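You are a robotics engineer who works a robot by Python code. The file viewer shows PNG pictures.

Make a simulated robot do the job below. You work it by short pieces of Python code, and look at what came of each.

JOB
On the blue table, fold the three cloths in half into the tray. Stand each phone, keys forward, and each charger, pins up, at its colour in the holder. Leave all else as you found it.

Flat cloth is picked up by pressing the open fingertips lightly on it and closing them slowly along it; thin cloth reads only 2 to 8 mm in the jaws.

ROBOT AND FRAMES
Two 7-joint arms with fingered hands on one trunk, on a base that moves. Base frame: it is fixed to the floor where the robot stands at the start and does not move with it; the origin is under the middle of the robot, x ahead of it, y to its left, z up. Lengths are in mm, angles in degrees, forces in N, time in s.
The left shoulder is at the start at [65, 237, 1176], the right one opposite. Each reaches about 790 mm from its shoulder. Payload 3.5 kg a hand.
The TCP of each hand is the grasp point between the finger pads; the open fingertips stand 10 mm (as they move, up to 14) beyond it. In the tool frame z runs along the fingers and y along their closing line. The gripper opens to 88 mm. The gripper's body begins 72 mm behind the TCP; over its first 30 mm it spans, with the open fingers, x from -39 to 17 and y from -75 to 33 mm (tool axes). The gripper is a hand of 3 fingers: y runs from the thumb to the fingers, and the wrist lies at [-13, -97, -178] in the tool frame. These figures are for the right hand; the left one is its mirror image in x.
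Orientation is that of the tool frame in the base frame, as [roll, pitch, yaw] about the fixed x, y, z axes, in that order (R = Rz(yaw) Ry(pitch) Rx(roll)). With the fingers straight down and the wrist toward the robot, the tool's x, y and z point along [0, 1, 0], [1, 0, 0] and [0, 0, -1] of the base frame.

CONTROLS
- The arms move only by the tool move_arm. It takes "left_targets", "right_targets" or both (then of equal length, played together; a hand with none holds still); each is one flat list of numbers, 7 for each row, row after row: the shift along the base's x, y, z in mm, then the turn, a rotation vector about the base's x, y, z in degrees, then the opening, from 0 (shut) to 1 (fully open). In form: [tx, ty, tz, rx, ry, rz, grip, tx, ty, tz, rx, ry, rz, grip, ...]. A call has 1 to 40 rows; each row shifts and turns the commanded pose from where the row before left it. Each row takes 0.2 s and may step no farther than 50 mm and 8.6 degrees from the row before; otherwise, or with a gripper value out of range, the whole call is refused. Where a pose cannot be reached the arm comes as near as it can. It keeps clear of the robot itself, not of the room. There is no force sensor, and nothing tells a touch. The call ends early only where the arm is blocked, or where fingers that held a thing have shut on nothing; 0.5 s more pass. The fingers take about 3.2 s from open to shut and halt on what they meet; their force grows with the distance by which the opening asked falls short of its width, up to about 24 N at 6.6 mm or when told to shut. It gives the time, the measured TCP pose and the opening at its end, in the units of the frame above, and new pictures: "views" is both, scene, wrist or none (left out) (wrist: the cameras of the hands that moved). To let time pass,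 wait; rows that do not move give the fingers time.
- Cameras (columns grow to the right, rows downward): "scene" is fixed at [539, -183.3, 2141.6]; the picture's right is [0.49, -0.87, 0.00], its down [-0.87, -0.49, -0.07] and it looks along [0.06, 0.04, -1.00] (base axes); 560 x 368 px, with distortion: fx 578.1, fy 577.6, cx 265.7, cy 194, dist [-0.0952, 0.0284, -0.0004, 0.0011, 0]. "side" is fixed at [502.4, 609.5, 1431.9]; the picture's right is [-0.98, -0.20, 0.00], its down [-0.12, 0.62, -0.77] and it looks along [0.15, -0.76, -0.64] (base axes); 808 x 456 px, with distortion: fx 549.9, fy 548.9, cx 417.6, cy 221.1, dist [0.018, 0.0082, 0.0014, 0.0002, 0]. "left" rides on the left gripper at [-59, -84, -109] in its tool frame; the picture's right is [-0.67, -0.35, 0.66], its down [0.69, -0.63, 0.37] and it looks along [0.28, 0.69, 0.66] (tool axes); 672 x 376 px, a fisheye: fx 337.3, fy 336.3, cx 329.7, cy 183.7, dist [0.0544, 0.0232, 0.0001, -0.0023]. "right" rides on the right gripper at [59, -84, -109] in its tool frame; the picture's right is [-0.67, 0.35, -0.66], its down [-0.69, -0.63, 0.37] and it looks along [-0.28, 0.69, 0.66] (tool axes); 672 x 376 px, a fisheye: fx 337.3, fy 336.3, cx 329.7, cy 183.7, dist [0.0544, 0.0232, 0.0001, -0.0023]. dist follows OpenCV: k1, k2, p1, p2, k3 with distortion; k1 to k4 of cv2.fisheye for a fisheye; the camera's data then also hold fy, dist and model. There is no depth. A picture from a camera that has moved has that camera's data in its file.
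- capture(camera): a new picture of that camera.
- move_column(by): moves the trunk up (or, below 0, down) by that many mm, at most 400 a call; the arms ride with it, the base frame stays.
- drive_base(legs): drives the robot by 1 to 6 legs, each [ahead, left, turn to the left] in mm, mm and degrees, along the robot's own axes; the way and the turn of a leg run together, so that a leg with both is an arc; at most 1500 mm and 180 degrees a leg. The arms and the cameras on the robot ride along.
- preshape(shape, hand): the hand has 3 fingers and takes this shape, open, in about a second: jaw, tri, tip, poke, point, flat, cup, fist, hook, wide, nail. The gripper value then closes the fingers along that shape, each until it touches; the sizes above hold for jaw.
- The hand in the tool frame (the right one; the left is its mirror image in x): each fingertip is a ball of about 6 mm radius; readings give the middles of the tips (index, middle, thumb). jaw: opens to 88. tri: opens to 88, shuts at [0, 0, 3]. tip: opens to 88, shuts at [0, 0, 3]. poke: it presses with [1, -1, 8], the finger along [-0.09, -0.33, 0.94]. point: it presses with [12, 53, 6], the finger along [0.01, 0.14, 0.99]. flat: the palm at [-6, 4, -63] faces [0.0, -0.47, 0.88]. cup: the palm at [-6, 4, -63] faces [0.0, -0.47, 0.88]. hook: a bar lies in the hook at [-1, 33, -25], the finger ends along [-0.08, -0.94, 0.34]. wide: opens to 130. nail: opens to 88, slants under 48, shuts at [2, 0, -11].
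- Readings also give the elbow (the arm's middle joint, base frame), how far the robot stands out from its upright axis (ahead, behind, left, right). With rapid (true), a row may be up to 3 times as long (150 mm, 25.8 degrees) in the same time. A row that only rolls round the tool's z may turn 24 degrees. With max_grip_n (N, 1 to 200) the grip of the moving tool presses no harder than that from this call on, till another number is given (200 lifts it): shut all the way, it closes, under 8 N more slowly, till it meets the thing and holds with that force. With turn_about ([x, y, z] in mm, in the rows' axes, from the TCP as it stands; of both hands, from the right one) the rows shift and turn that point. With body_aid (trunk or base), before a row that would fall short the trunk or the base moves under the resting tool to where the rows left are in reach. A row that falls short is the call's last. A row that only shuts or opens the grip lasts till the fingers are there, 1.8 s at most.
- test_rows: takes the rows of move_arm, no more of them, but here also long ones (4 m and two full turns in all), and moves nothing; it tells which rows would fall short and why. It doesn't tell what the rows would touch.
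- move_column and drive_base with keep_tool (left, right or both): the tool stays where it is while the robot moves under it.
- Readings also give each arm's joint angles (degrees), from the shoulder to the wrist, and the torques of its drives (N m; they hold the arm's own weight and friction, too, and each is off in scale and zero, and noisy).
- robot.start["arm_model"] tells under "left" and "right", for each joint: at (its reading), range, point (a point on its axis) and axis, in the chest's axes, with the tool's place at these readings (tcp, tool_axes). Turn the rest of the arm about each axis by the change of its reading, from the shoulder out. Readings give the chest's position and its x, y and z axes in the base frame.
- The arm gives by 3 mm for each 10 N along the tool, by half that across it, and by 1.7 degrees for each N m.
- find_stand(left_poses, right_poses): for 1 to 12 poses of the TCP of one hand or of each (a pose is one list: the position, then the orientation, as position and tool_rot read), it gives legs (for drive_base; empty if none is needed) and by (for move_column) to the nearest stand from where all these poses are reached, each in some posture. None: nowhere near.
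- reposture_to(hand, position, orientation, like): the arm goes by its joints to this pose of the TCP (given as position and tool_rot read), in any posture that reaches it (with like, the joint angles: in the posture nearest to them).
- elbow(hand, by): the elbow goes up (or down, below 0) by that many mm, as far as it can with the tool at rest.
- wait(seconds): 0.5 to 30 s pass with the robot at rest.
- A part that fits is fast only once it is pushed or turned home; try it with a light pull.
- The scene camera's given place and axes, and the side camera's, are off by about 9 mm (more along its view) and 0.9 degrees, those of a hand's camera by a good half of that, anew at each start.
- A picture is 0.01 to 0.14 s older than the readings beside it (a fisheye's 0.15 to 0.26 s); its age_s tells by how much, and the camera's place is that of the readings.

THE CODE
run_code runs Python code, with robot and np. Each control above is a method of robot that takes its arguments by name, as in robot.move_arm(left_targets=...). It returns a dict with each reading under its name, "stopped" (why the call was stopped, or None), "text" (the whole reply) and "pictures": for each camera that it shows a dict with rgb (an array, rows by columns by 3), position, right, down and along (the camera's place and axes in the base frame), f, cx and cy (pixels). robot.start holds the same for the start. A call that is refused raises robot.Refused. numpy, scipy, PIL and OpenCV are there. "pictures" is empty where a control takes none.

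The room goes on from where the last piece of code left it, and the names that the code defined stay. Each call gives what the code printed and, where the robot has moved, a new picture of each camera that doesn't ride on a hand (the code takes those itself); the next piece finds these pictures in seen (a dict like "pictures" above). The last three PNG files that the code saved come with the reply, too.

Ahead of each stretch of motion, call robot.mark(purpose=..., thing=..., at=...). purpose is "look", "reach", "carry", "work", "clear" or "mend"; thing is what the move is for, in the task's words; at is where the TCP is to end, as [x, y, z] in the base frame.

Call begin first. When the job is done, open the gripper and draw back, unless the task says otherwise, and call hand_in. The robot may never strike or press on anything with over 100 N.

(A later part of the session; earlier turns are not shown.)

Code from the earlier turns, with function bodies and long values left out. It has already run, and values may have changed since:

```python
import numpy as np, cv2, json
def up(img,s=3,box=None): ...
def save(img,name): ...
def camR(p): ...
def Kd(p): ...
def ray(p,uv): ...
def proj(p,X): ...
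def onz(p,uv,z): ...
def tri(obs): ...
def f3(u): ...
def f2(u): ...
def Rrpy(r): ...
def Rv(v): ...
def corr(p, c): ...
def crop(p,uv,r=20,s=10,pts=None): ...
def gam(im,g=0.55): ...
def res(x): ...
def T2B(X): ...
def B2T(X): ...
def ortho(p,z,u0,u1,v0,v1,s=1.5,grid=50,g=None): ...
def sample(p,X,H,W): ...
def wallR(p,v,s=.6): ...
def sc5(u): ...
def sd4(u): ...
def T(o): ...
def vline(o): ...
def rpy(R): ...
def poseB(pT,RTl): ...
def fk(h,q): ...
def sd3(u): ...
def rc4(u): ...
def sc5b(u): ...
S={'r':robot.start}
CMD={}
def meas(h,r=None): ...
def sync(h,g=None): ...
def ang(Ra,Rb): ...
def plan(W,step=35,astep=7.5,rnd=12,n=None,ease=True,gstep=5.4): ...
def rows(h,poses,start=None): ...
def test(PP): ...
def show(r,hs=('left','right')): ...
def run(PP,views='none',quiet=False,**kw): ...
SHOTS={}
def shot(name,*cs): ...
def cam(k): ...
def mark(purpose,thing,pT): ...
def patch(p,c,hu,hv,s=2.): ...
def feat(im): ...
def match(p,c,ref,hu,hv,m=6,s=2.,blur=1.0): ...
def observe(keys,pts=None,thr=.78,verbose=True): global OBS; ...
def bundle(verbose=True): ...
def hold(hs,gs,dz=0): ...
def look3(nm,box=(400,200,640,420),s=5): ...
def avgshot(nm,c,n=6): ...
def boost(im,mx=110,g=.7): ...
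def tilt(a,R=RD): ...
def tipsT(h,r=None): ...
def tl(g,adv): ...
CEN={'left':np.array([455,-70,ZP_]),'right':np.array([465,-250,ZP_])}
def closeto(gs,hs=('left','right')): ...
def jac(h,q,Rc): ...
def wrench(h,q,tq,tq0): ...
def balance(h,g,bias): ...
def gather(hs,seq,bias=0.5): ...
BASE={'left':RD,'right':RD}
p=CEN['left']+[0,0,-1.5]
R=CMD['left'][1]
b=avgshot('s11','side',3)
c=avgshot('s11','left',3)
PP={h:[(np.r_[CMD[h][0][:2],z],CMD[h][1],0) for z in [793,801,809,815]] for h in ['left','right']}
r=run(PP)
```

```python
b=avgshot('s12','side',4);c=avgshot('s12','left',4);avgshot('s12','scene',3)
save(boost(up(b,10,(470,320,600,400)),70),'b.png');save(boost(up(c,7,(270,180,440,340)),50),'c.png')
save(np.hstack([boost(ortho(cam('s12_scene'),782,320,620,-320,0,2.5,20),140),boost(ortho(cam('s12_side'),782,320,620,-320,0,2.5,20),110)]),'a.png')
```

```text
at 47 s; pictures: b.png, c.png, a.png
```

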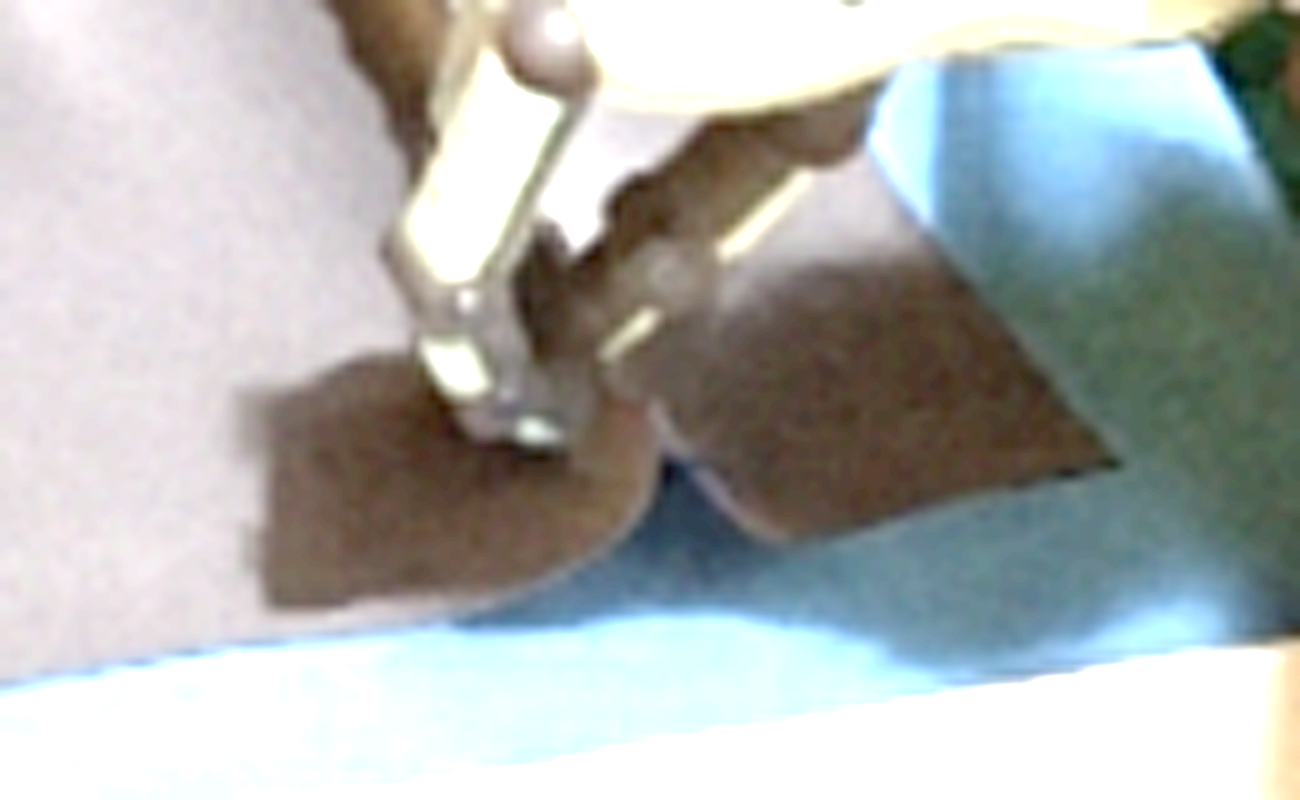

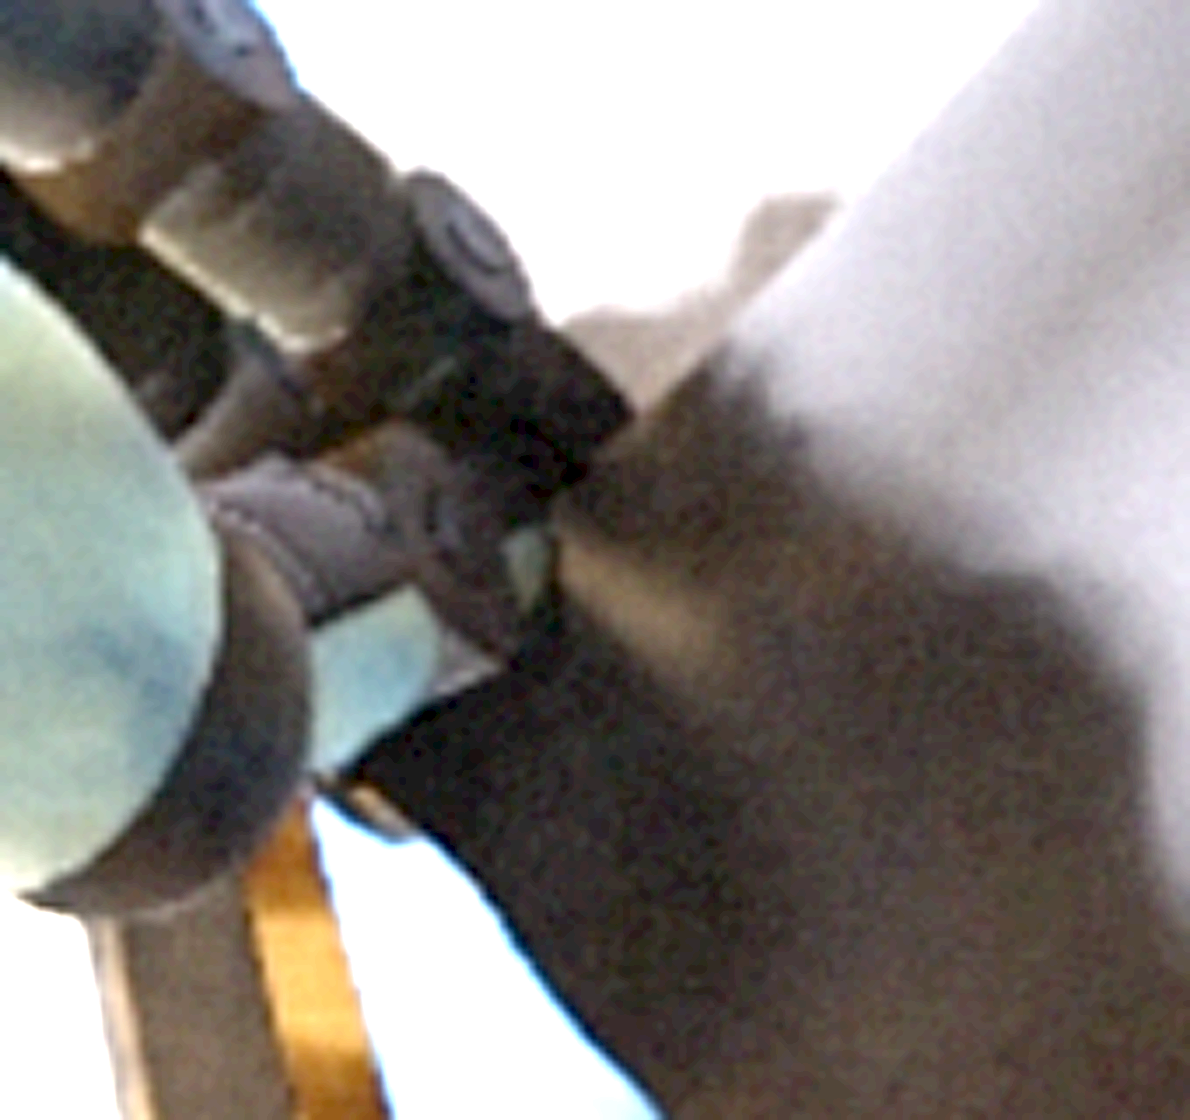

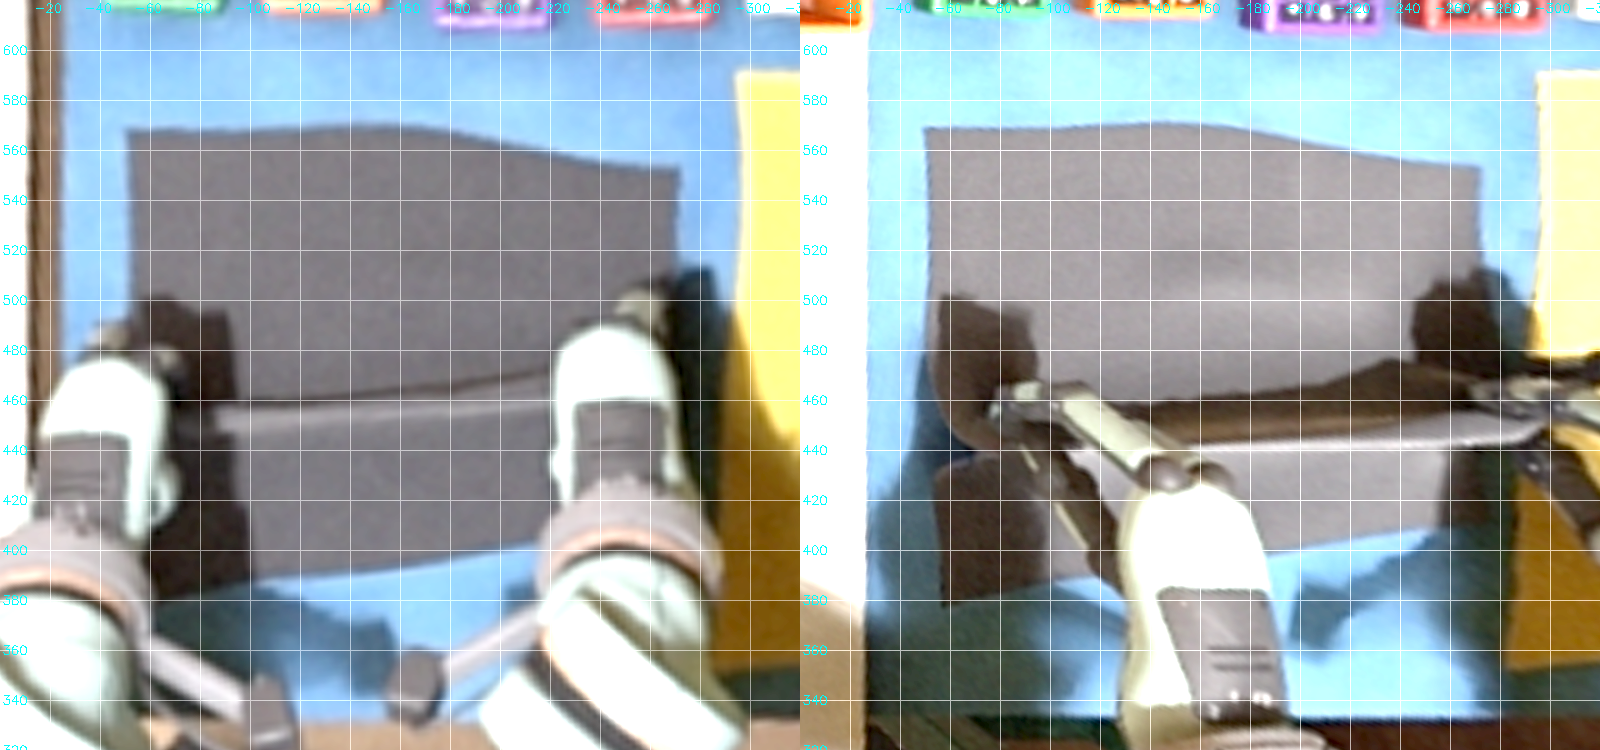

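```python
mark('mend','black cloth',(360,-250,790))
RL=CMD['left'][1];RR=CMD['right'][1]
P1={'left':[((450,-72,806),RL,0),((448,-72,802),RL,6),((448,-72,802),RL,12),((448,-72,802),RL,17)],
    'right':[((462,-250,806),RR,0),((460,-250,802),RR,6),((460,-250,802),RR,12),((460,-250,802),RR,17)]}
r=run(P1,quiet=True)
if r['stopped']: sync('left',17);sync('right',17)
PP=plan({'left':[((446,-72,830),tilt(4),22),((425,-74,836),tilt(3),17),((404,-76,815),tilt(3),13)],
         'right':[((458,-250,835),tilt(4),22),((445,-249,838),tilt(3),17),((430,-248,820),tilt(3),13)]},step=18)
test(PP)
r=run(PP)
shot('s13','scene','side','left','right')
save(np.hstack([boost(ortho(cam('s13_scene'),782,320,620,-320,0,2.5,20),140),boost(ortho(cam('s13_side'),782,320,620,-320,0,2.5,20),110)]),'a.png')
save(np.hstack([boost(ortho(cam('s13_left'),782,320,620,-320,0,2.5,20),120),boost(ortho(cam('s13_right'),782,320,620,-320,0,2.5,20),120)]),'b.png')
save(gam(up(SHOTS['s13_side']['rgb'],5,(400,200,640,420)),.6),'c.png')
```

```text
TEST 7 rows: ['every row is in reach']
left at [404.2 -76.1 814.6] err [ 0.2 -0.1 -0.4] rot [-0.   0.   0.2] open 11.6 elbow [322.1 215.4 924. ] q [34.6, 24.4, -56.3, 118.2, 50.2, -140.7, 139.6]
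   tips [[-4.8, 12.3, 4.1], [8.3, 12.7, 3.2], [-0.2, -12.8, 3.4]] tq [10.5, 2.5, 3.89, 5.52, -0.35, -0.19, 0.06]
right at [ 430.4 -248.3  819.2] err [ 0.4 -0.3 -0.8] rot [-0.3 -0.2  0. ] open 14.4 elbow [  60.8 -336.5  899. ] q [27.8, 14.2, -27.7, 105.0, 38.4, -90.8, 44.6]
   tips [[5.5, 11.7, 3.8], [-8.9, 12.7, 3.1], [-0.6, -13.2, 1.9]] tq [8.95, -0.03, 2.44, 5.05, 0.0, 0.31, 0.08]
t 50.8 chest [   7.4   -3.  1169.4] travel [-246.0, 209.0]
at 51 s; pictures: scene, side, a.png, b.png, c.png
```

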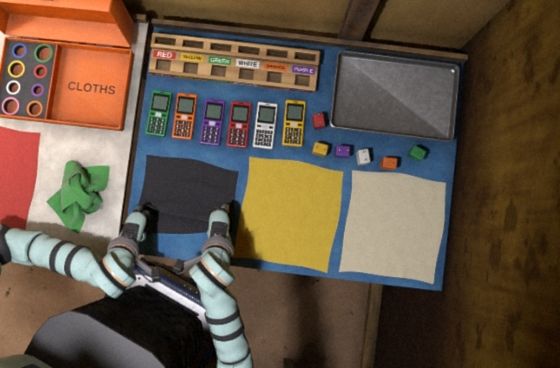

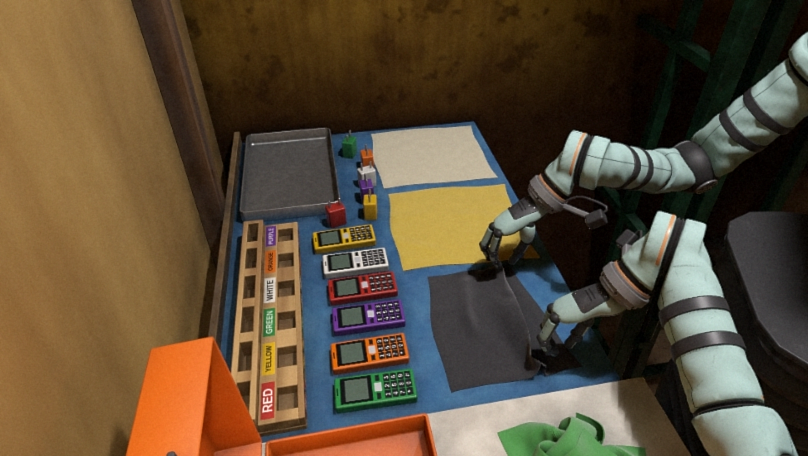

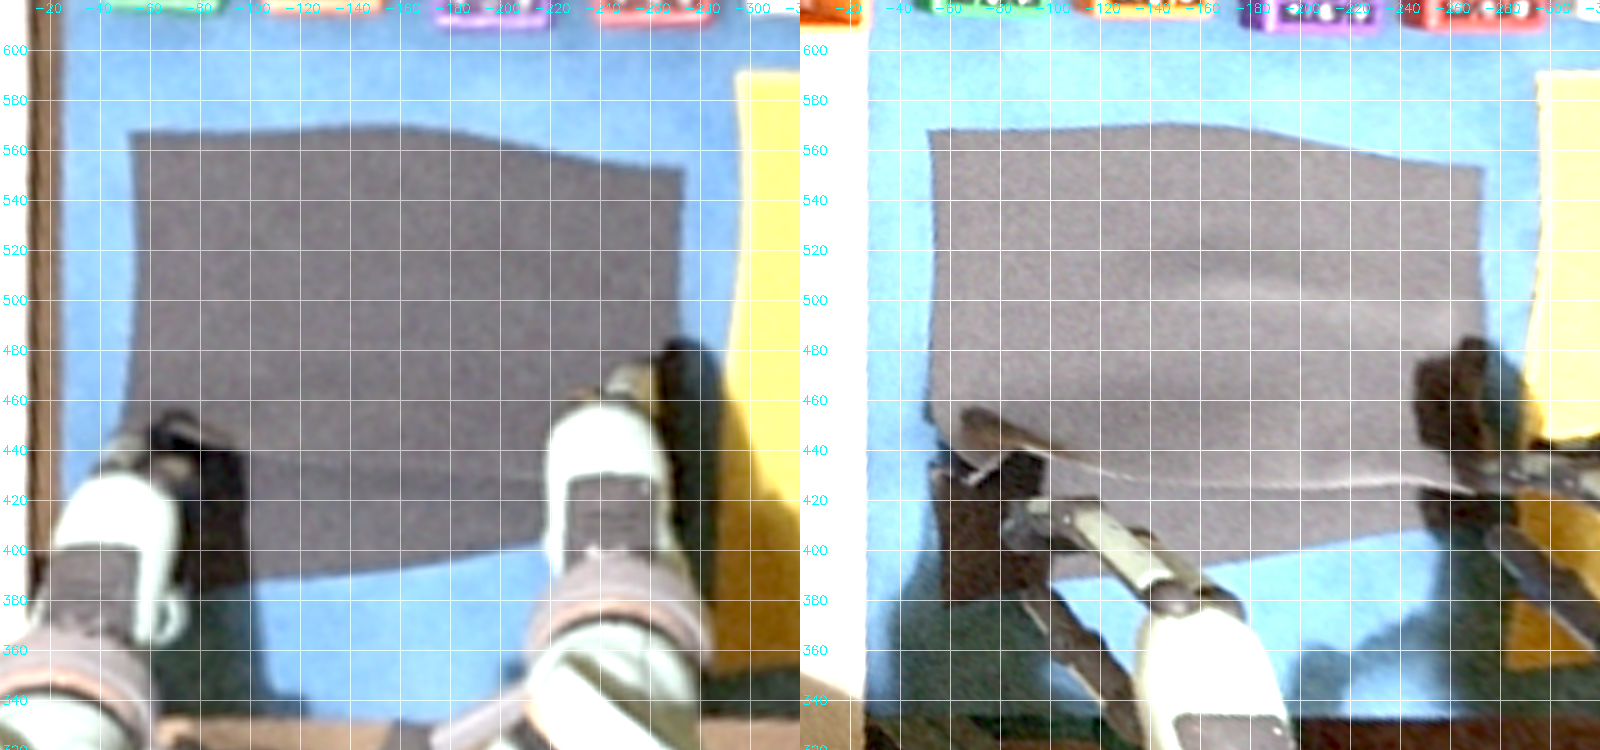

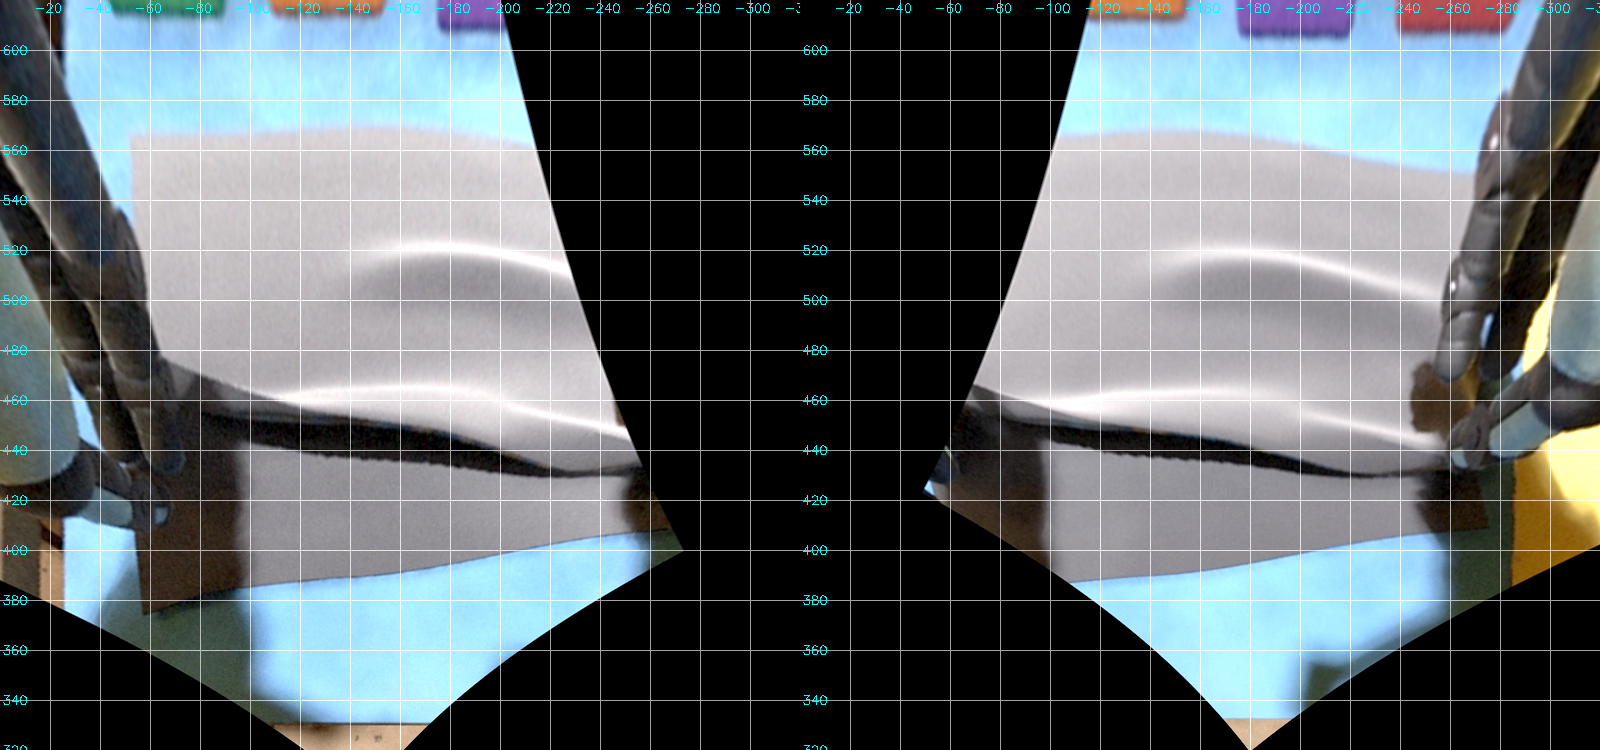

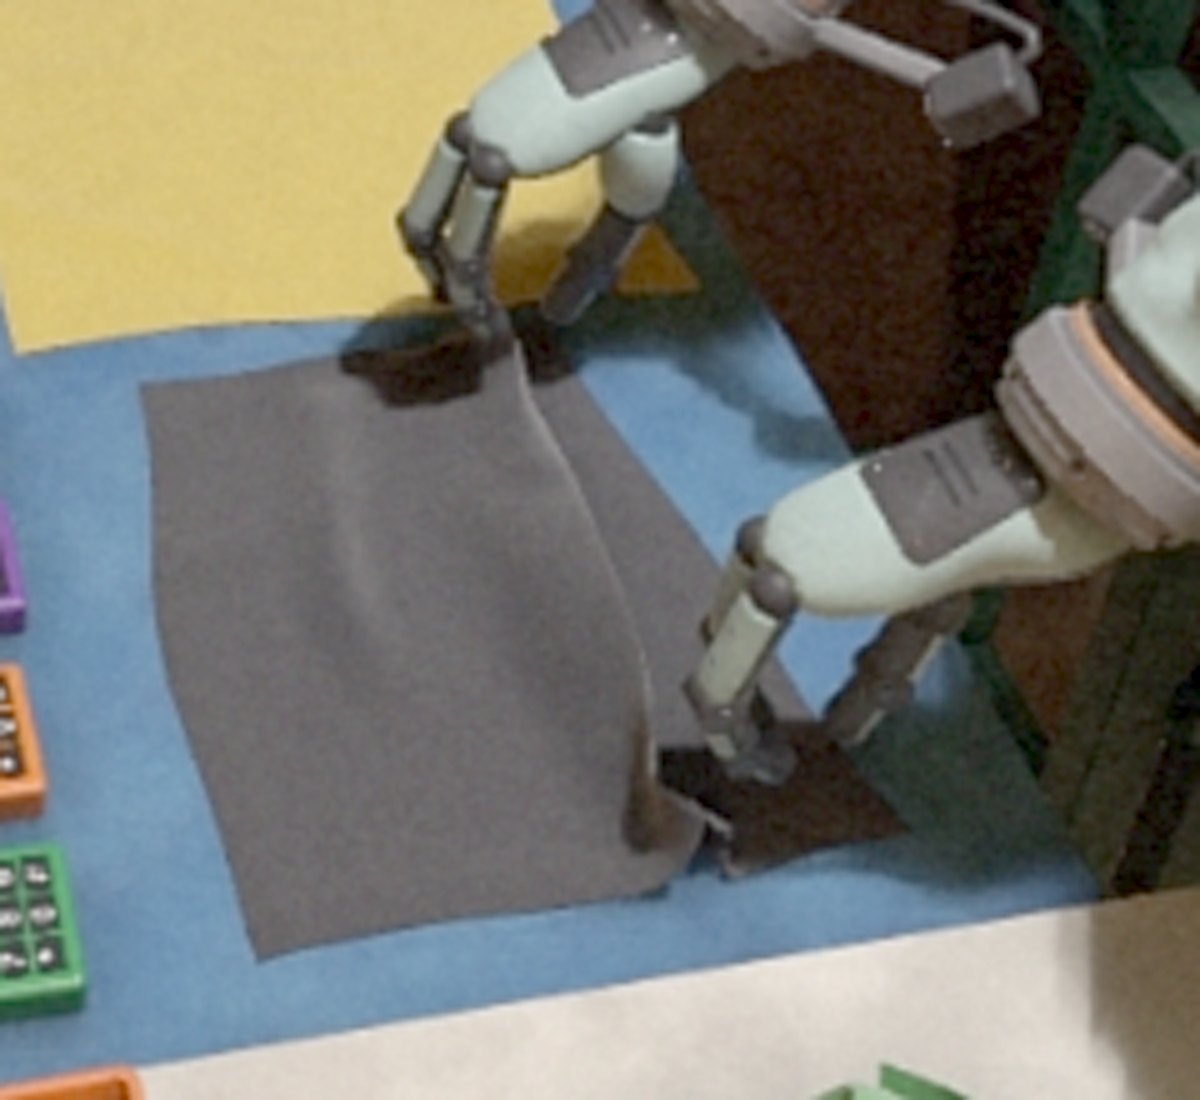

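```python
Rb=tilt(-7)
PP=plan({'left':[((390,-76,800),Rb,13),((389,-76,789.5),Rb,13)],'right':[((404,-248,803),Rb,13),((404,-248,789.5),Rb,13)]},step=[14,5])
P2={'left':[((345,-74,789.5),Rb,13),((346,-74,800),Rb,16),((400,-72,822),tilt(1),32)],'right':[((333,-248,789.5),Rb,13),((334,-248,800),Rb,16),((400,-248,822),tilt(1),32)]}
sv=dict(CMD)
for h in PP: CMD[h]=PP[h][-1]
PQ=plan(P2,step=[12,7,25]);CMD.update(sv)
PA={h:PP[h]+PQ[h] for h in PP}
if test(PA):
    r=run(PA)
shot('s14','scene','side','left','right')
save(np.hstack([boost(ortho(cam('s14_scene'),782,300,600,-320,0,2.5,20),140),boost(ortho(cam('s14_side'),782,300,600,-320,0,2.5,20),110)]),'a.png')
save(np.hstack([boost(ortho(cam('s14_left'),782,300,600,-320,0,2.5,20),120),boost(ortho(cam('s14_right'),782,300,600,-320,0,2.5,20),120)]),'b.png')
```

```text
TEST 19 rows: ['every row is in reach']
left at [400.4 -72.2 821.2] err [ 0.4 -0.2 -0.8] rot [ 0.3 -0.1  0.1] open 29.0 elbow [319.3 216.6 922. ] q [33.9, 24.0, -54.1, 119.7, 54.4, -144.1, 140.2]
   tips [[-5.1, 21.5, 3.8], [9.7, 22.4, 3.4], [0.2, -21.6, 3.4]] tq [9.99, 1.43, 3.01, 4.79, -0.43, -0.26, 0.12]
right at [ 399.8 -248.5  822. ] err [-0.2 -0.5  0. ] rot [0.  0.3 0. ] open 32.0 elbow [  43.9 -338.1  893. ] q [24.6, 15.3, -27.2, 110.9, 41.9, -97.4, 47.2]
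   tips [[6.4, 21.1, 3.5], [-9.0, 22.5, 2.9], [0.6, -21.7, 2.2]] tq [8.38, 0.42, 2.29, 4.93, -0.04, 0.42, 0.04]
t 55.1 chest [   7.2   -3.1 1169.4] travel [-246.0, 209.0]
at 55 s; pictures: scene, side, a.png, b.png
```

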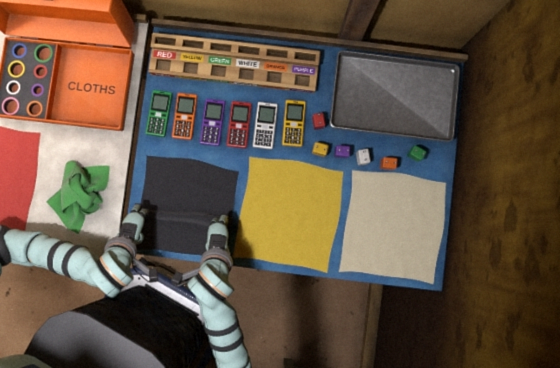

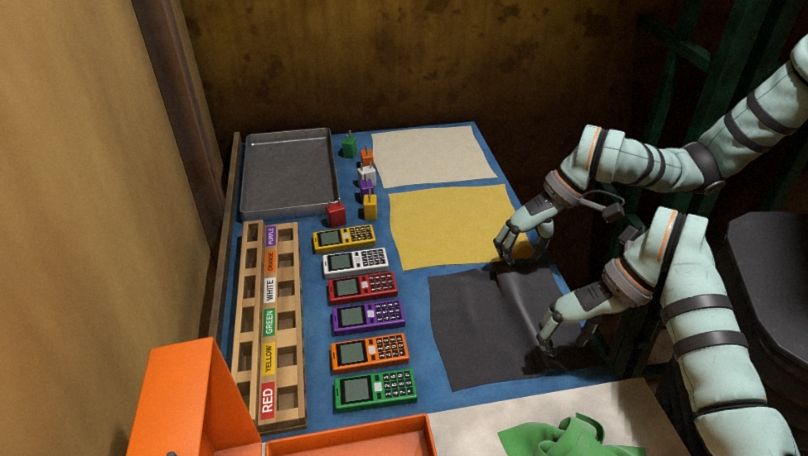

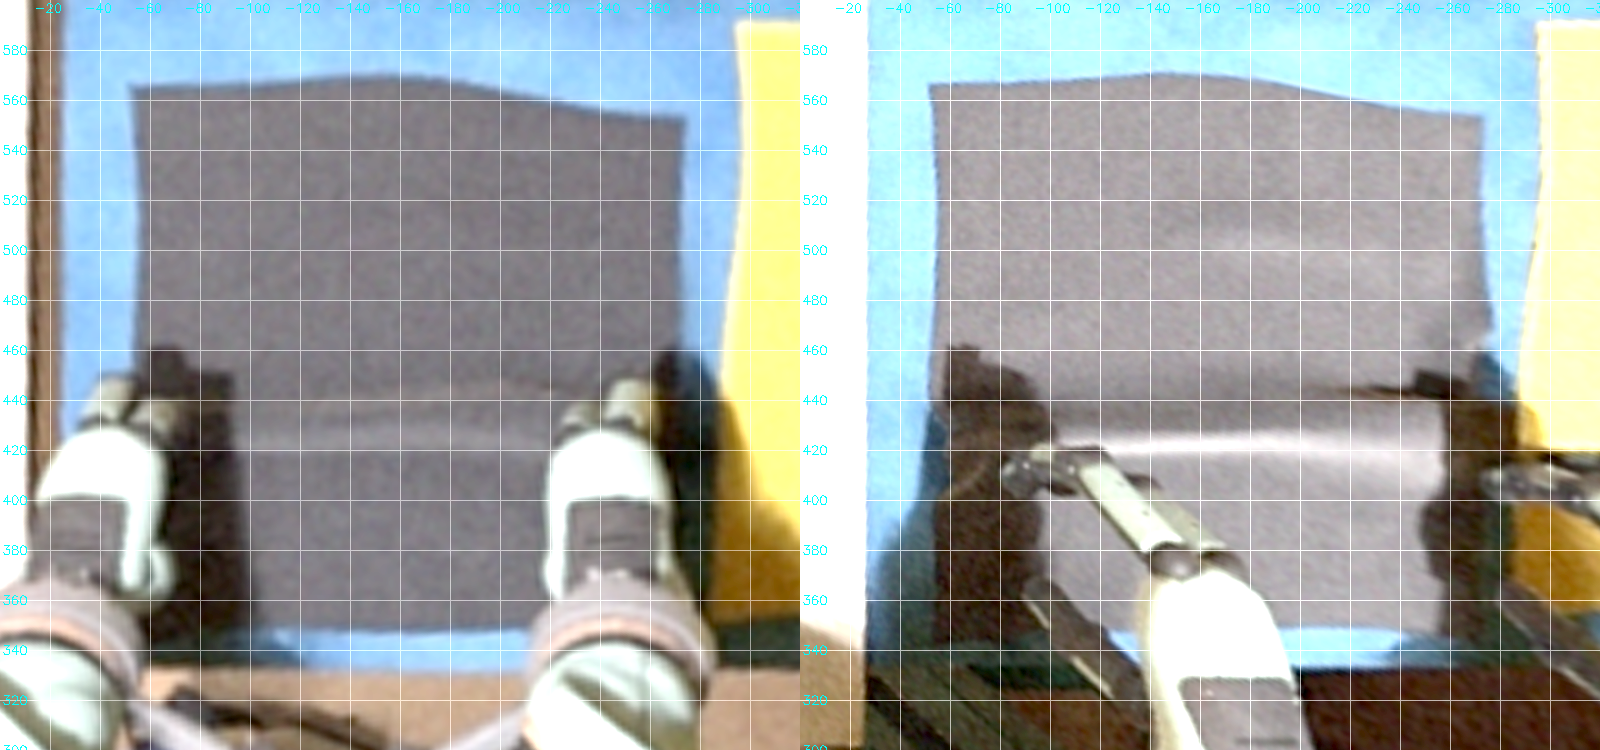

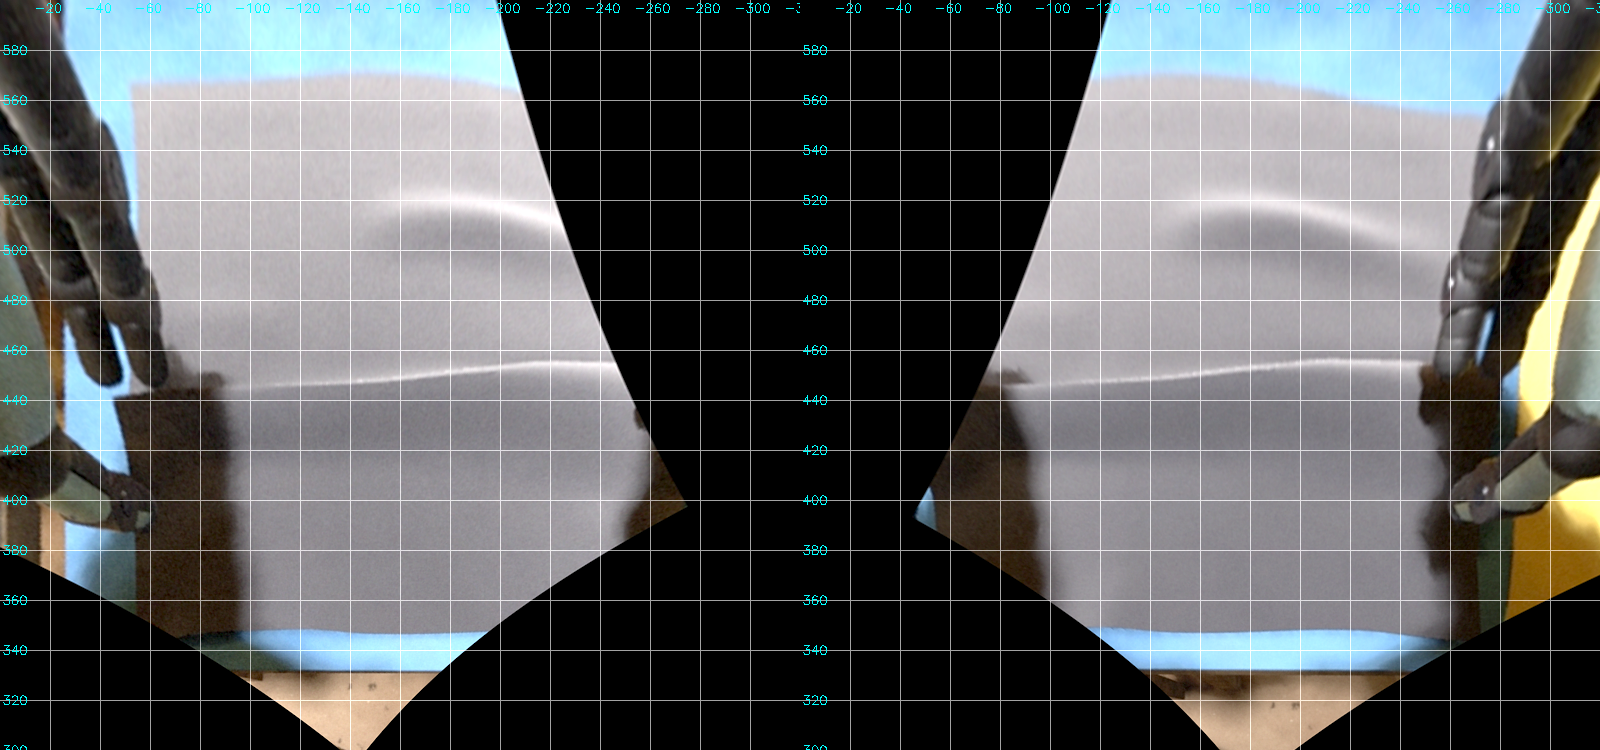

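```python
mark('reach','black cloth',(450,-252,790))
ADV={'left':2.8,'right':2.6}
G0={'left':60,'right':51};CEN={'left':np.array([455,-74,787.]),'right':np.array([450.5,-252,787.])}
PP=plan({h:[(CEN[h]+[-8,0,34],tilt(1.5),G0[h]),(CEN[h]+[0,0,20],tilt(1.5),G0[h]),(CEN[h]+[0,0,9],tilt(1.5),G0[h]),(CEN[h],tilt(1.5),G0[h])] for h in CEN},step=[20,14,10,4])
r=run(PP);print(tipsT('left'),tipsT('right'))
def sweep(G0,n=12,k=.5,g1=0):
    PP={}
    for h in G0:
        gs=list(np.linspace(G0[h],g1,n+1)[1:])+[g1]
        PP[h]=[(CEN[h]+[k*(G0[h]-max(g,4)),0,.03*(i%2)],tilt(tl(max(g,8),ADV[h]),BASE[h]),g) for i,g in enumerate(gs)]
    return PP
mark('work','black cloth',(474,-252,790))
PP=sweep(G0)
r=run(PP)
print(tipsT('left'),tipsT('right'))
look3('s15')
```

```text
left at [455.8 -74.  790.9] err [ 0.8 -0.   3.9] rot [-0.3  0.4  0.1] open 60.0 elbow [354.9 226.6 952. ] q [40.4, 30.3, -57.4, 109.0, 47.7, -121.4, 130.6]
   tips [[-4.9, 35.3, 3.6], [9.1, 35.9, 2.7], [-0.2, -36.5, 3.5]] tq [6.75, 3.97, 0.32, 2.11, 0.74, 0.36, -0.06]
right at [ 450.7 -251.9  790.6] err [0.2 0.1 3.6] rot [0.2 0.3 0. ] open 49.6 elbow [  77.9 -337.2  906. ] q [31.0, 13.6, -28.7, 95.0, 37.7, -84.1, 41.8]
   tips [[4.7, 31.1, 3.6], [-9.2, 30.2, 2.6], [-1.1, -32.0, 2.4]] tq [4.9, 0.69, 0.58, 1.7, 0.23, -0.24, 0.02]
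t 58.2 chest [   5.6   -2.4 1169.7] travel [-246.0, 209.0]
[[491.2 -78.9 788. ]
 [491.8 -64.9 788.8]
 [419.4 -74.3 786.7]] [[ 481.9 -247.2  787.7]
 [ 480.9 -261.1  788.6]
 [ 418.7 -253.   787.5]]
left at [482.5 -73.1 788.3] err [-0.5  0.9  1.3] rot [-0.1 -0.1  0. ] open 9.2 elbow [363.9 227.2 960. ] q [42.6, 31.8, -61.2, 106.2, 39.9, -116.7, 130.8]
   tips [[-10.0, 10.8, 2.3], [9.0, 8.3, 1.5], [-3.9, 1.9, -1.1]] tq [10.48, 5.46, 3.5, 2.9, 0.01, 0.13, 0.09]
right at [ 473.8 -251.2  788.7] err [-0.2  0.8  1.7] rot [ 0.  -0.   0.2] open 4.4 elbow [  79.8 -338.   906. ] q [31.4, 13.8, -29.9, 92.1, 31.6, -73.2, 39.3]
   tips [[5.2, 6.6, 1.7], [-8.4, 9.0, 3.0], [-3.1, -0.3, -0.7]] tq [8.27, 1.13, 2.29, 2.95, -0.36, -0.38, 0.02]
t 61.6 chest [   6.    -2.1 1168.9] travel [-246.0, 209.0]
[[493.5 -83.1 787.6]
 [490.9 -64.1 788. ]
 [484.2 -76.9 789.7]] [[ 480.5 -246.   787.9]
 [ 483.1 -259.6  786.9]
 [ 473.4 -254.3  789.4]]
at 62 s; pictures: scene, side, a.png, c.png
```

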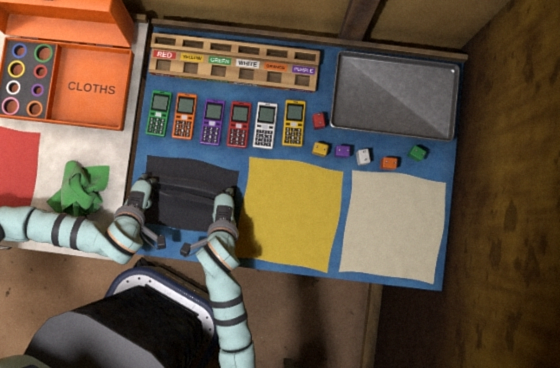

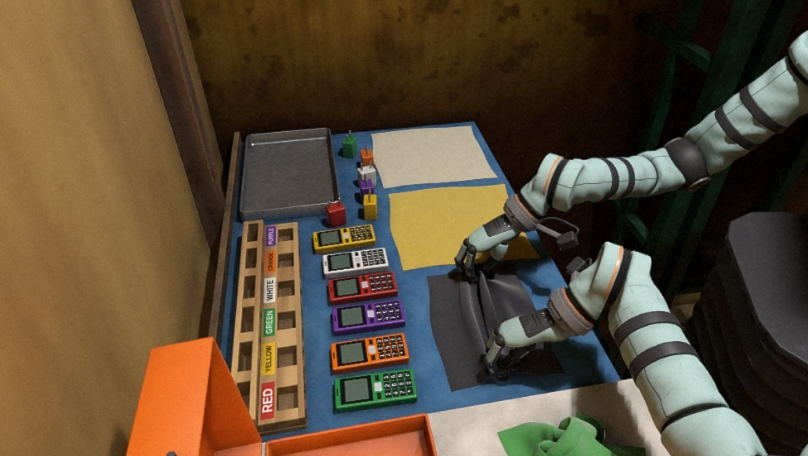

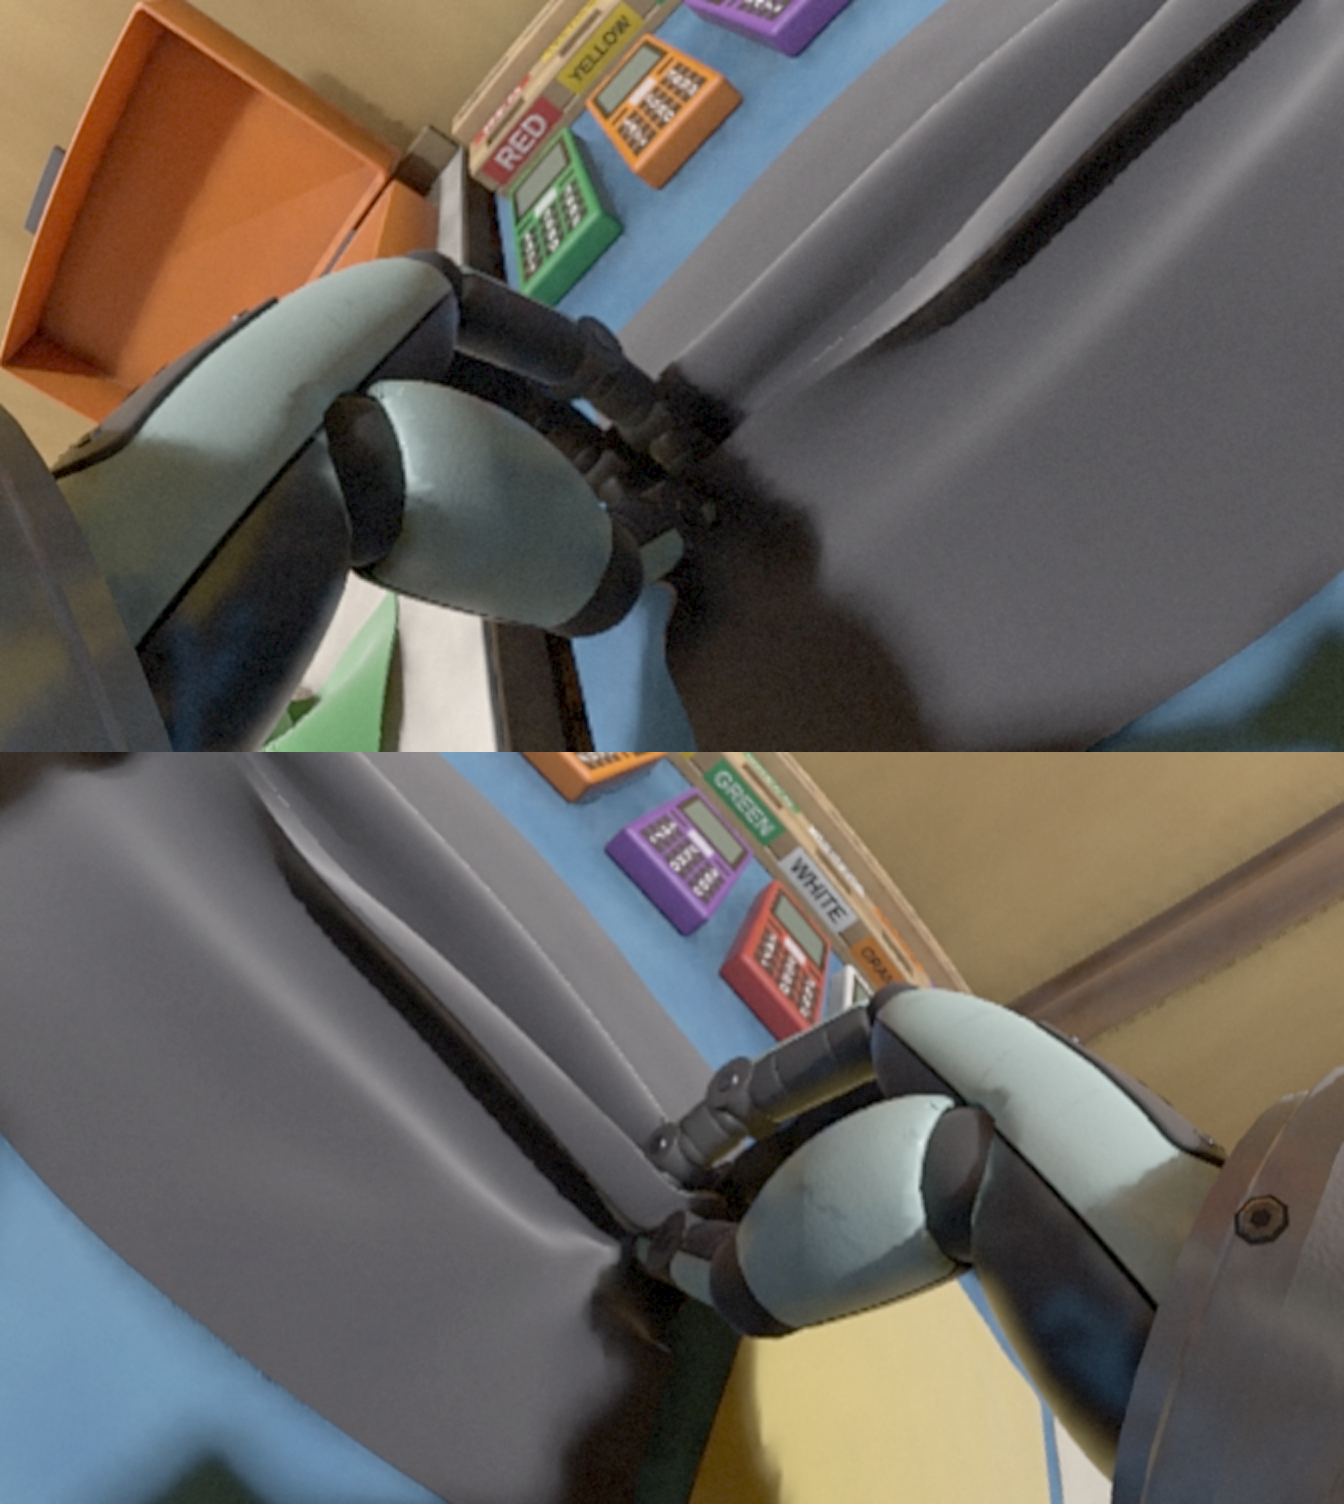

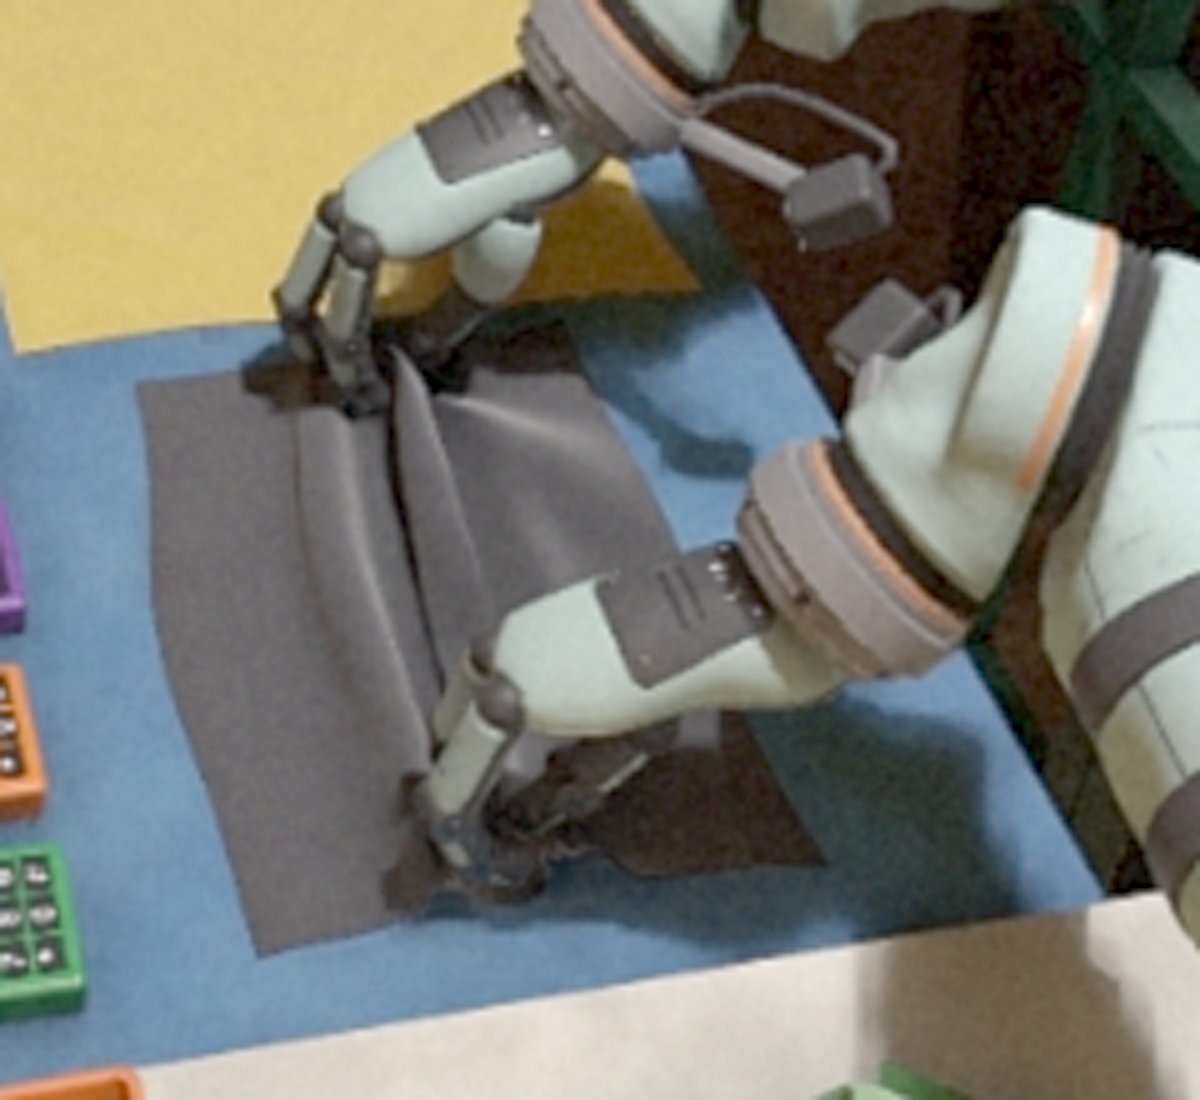

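```python
mark('work','black cloth',(478,-252,905))
R8=tilt(8)
PP=plan({'left':[((483,-74,800),R8,0),((478,-73,905),R8,0)],'right':[((474,-252,800),R8,0),((478,-253,905),R8,0)]},step=[8,22])
r=run(PP)
look3('s16',(400,150,640,420),5)
```

```text
left at [479.2 -72.6 904.4] err [ 1.2  0.4 -0.6] rot [-0.   0.1  0.1] open 4.8 elbow [361.3 205.5 958. ] q [42.7, 26.9, -44.0, 119.4, 60.8, -147.7, 134.4]
   tips [[-14.1, 8.8, 2.8], [10.3, 5.8, 2.2], [-5.6, 1.9, -1.2]] tq [11.71, 4.47, 4.1, 4.23, -0.56, -0.48, 0.08]
right at [ 478.3 -253.4  904.7] err [ 0.3 -0.4 -0.3] rot [0.1 0.2 0.2] open 3.2 elbow [ 116.5 -338.2  928. ] q [38.5, 12.1, -22.3, 103.9, 44.5, -98.2, 46.5]
   tips [[6.6, 5.0, 1.4], [-8.5, 8.9, 3.8], [-2.0, 0.4, 0.3]] tq [9.96, 1.19, 2.84, 4.24, -0.27, 0.24, 0.03]
t 63.9 chest [   7.7   -3.  1169.9] travel [-246.0, 209.0]
at 64 s; pictures: scene, side, a.png, c.png
```

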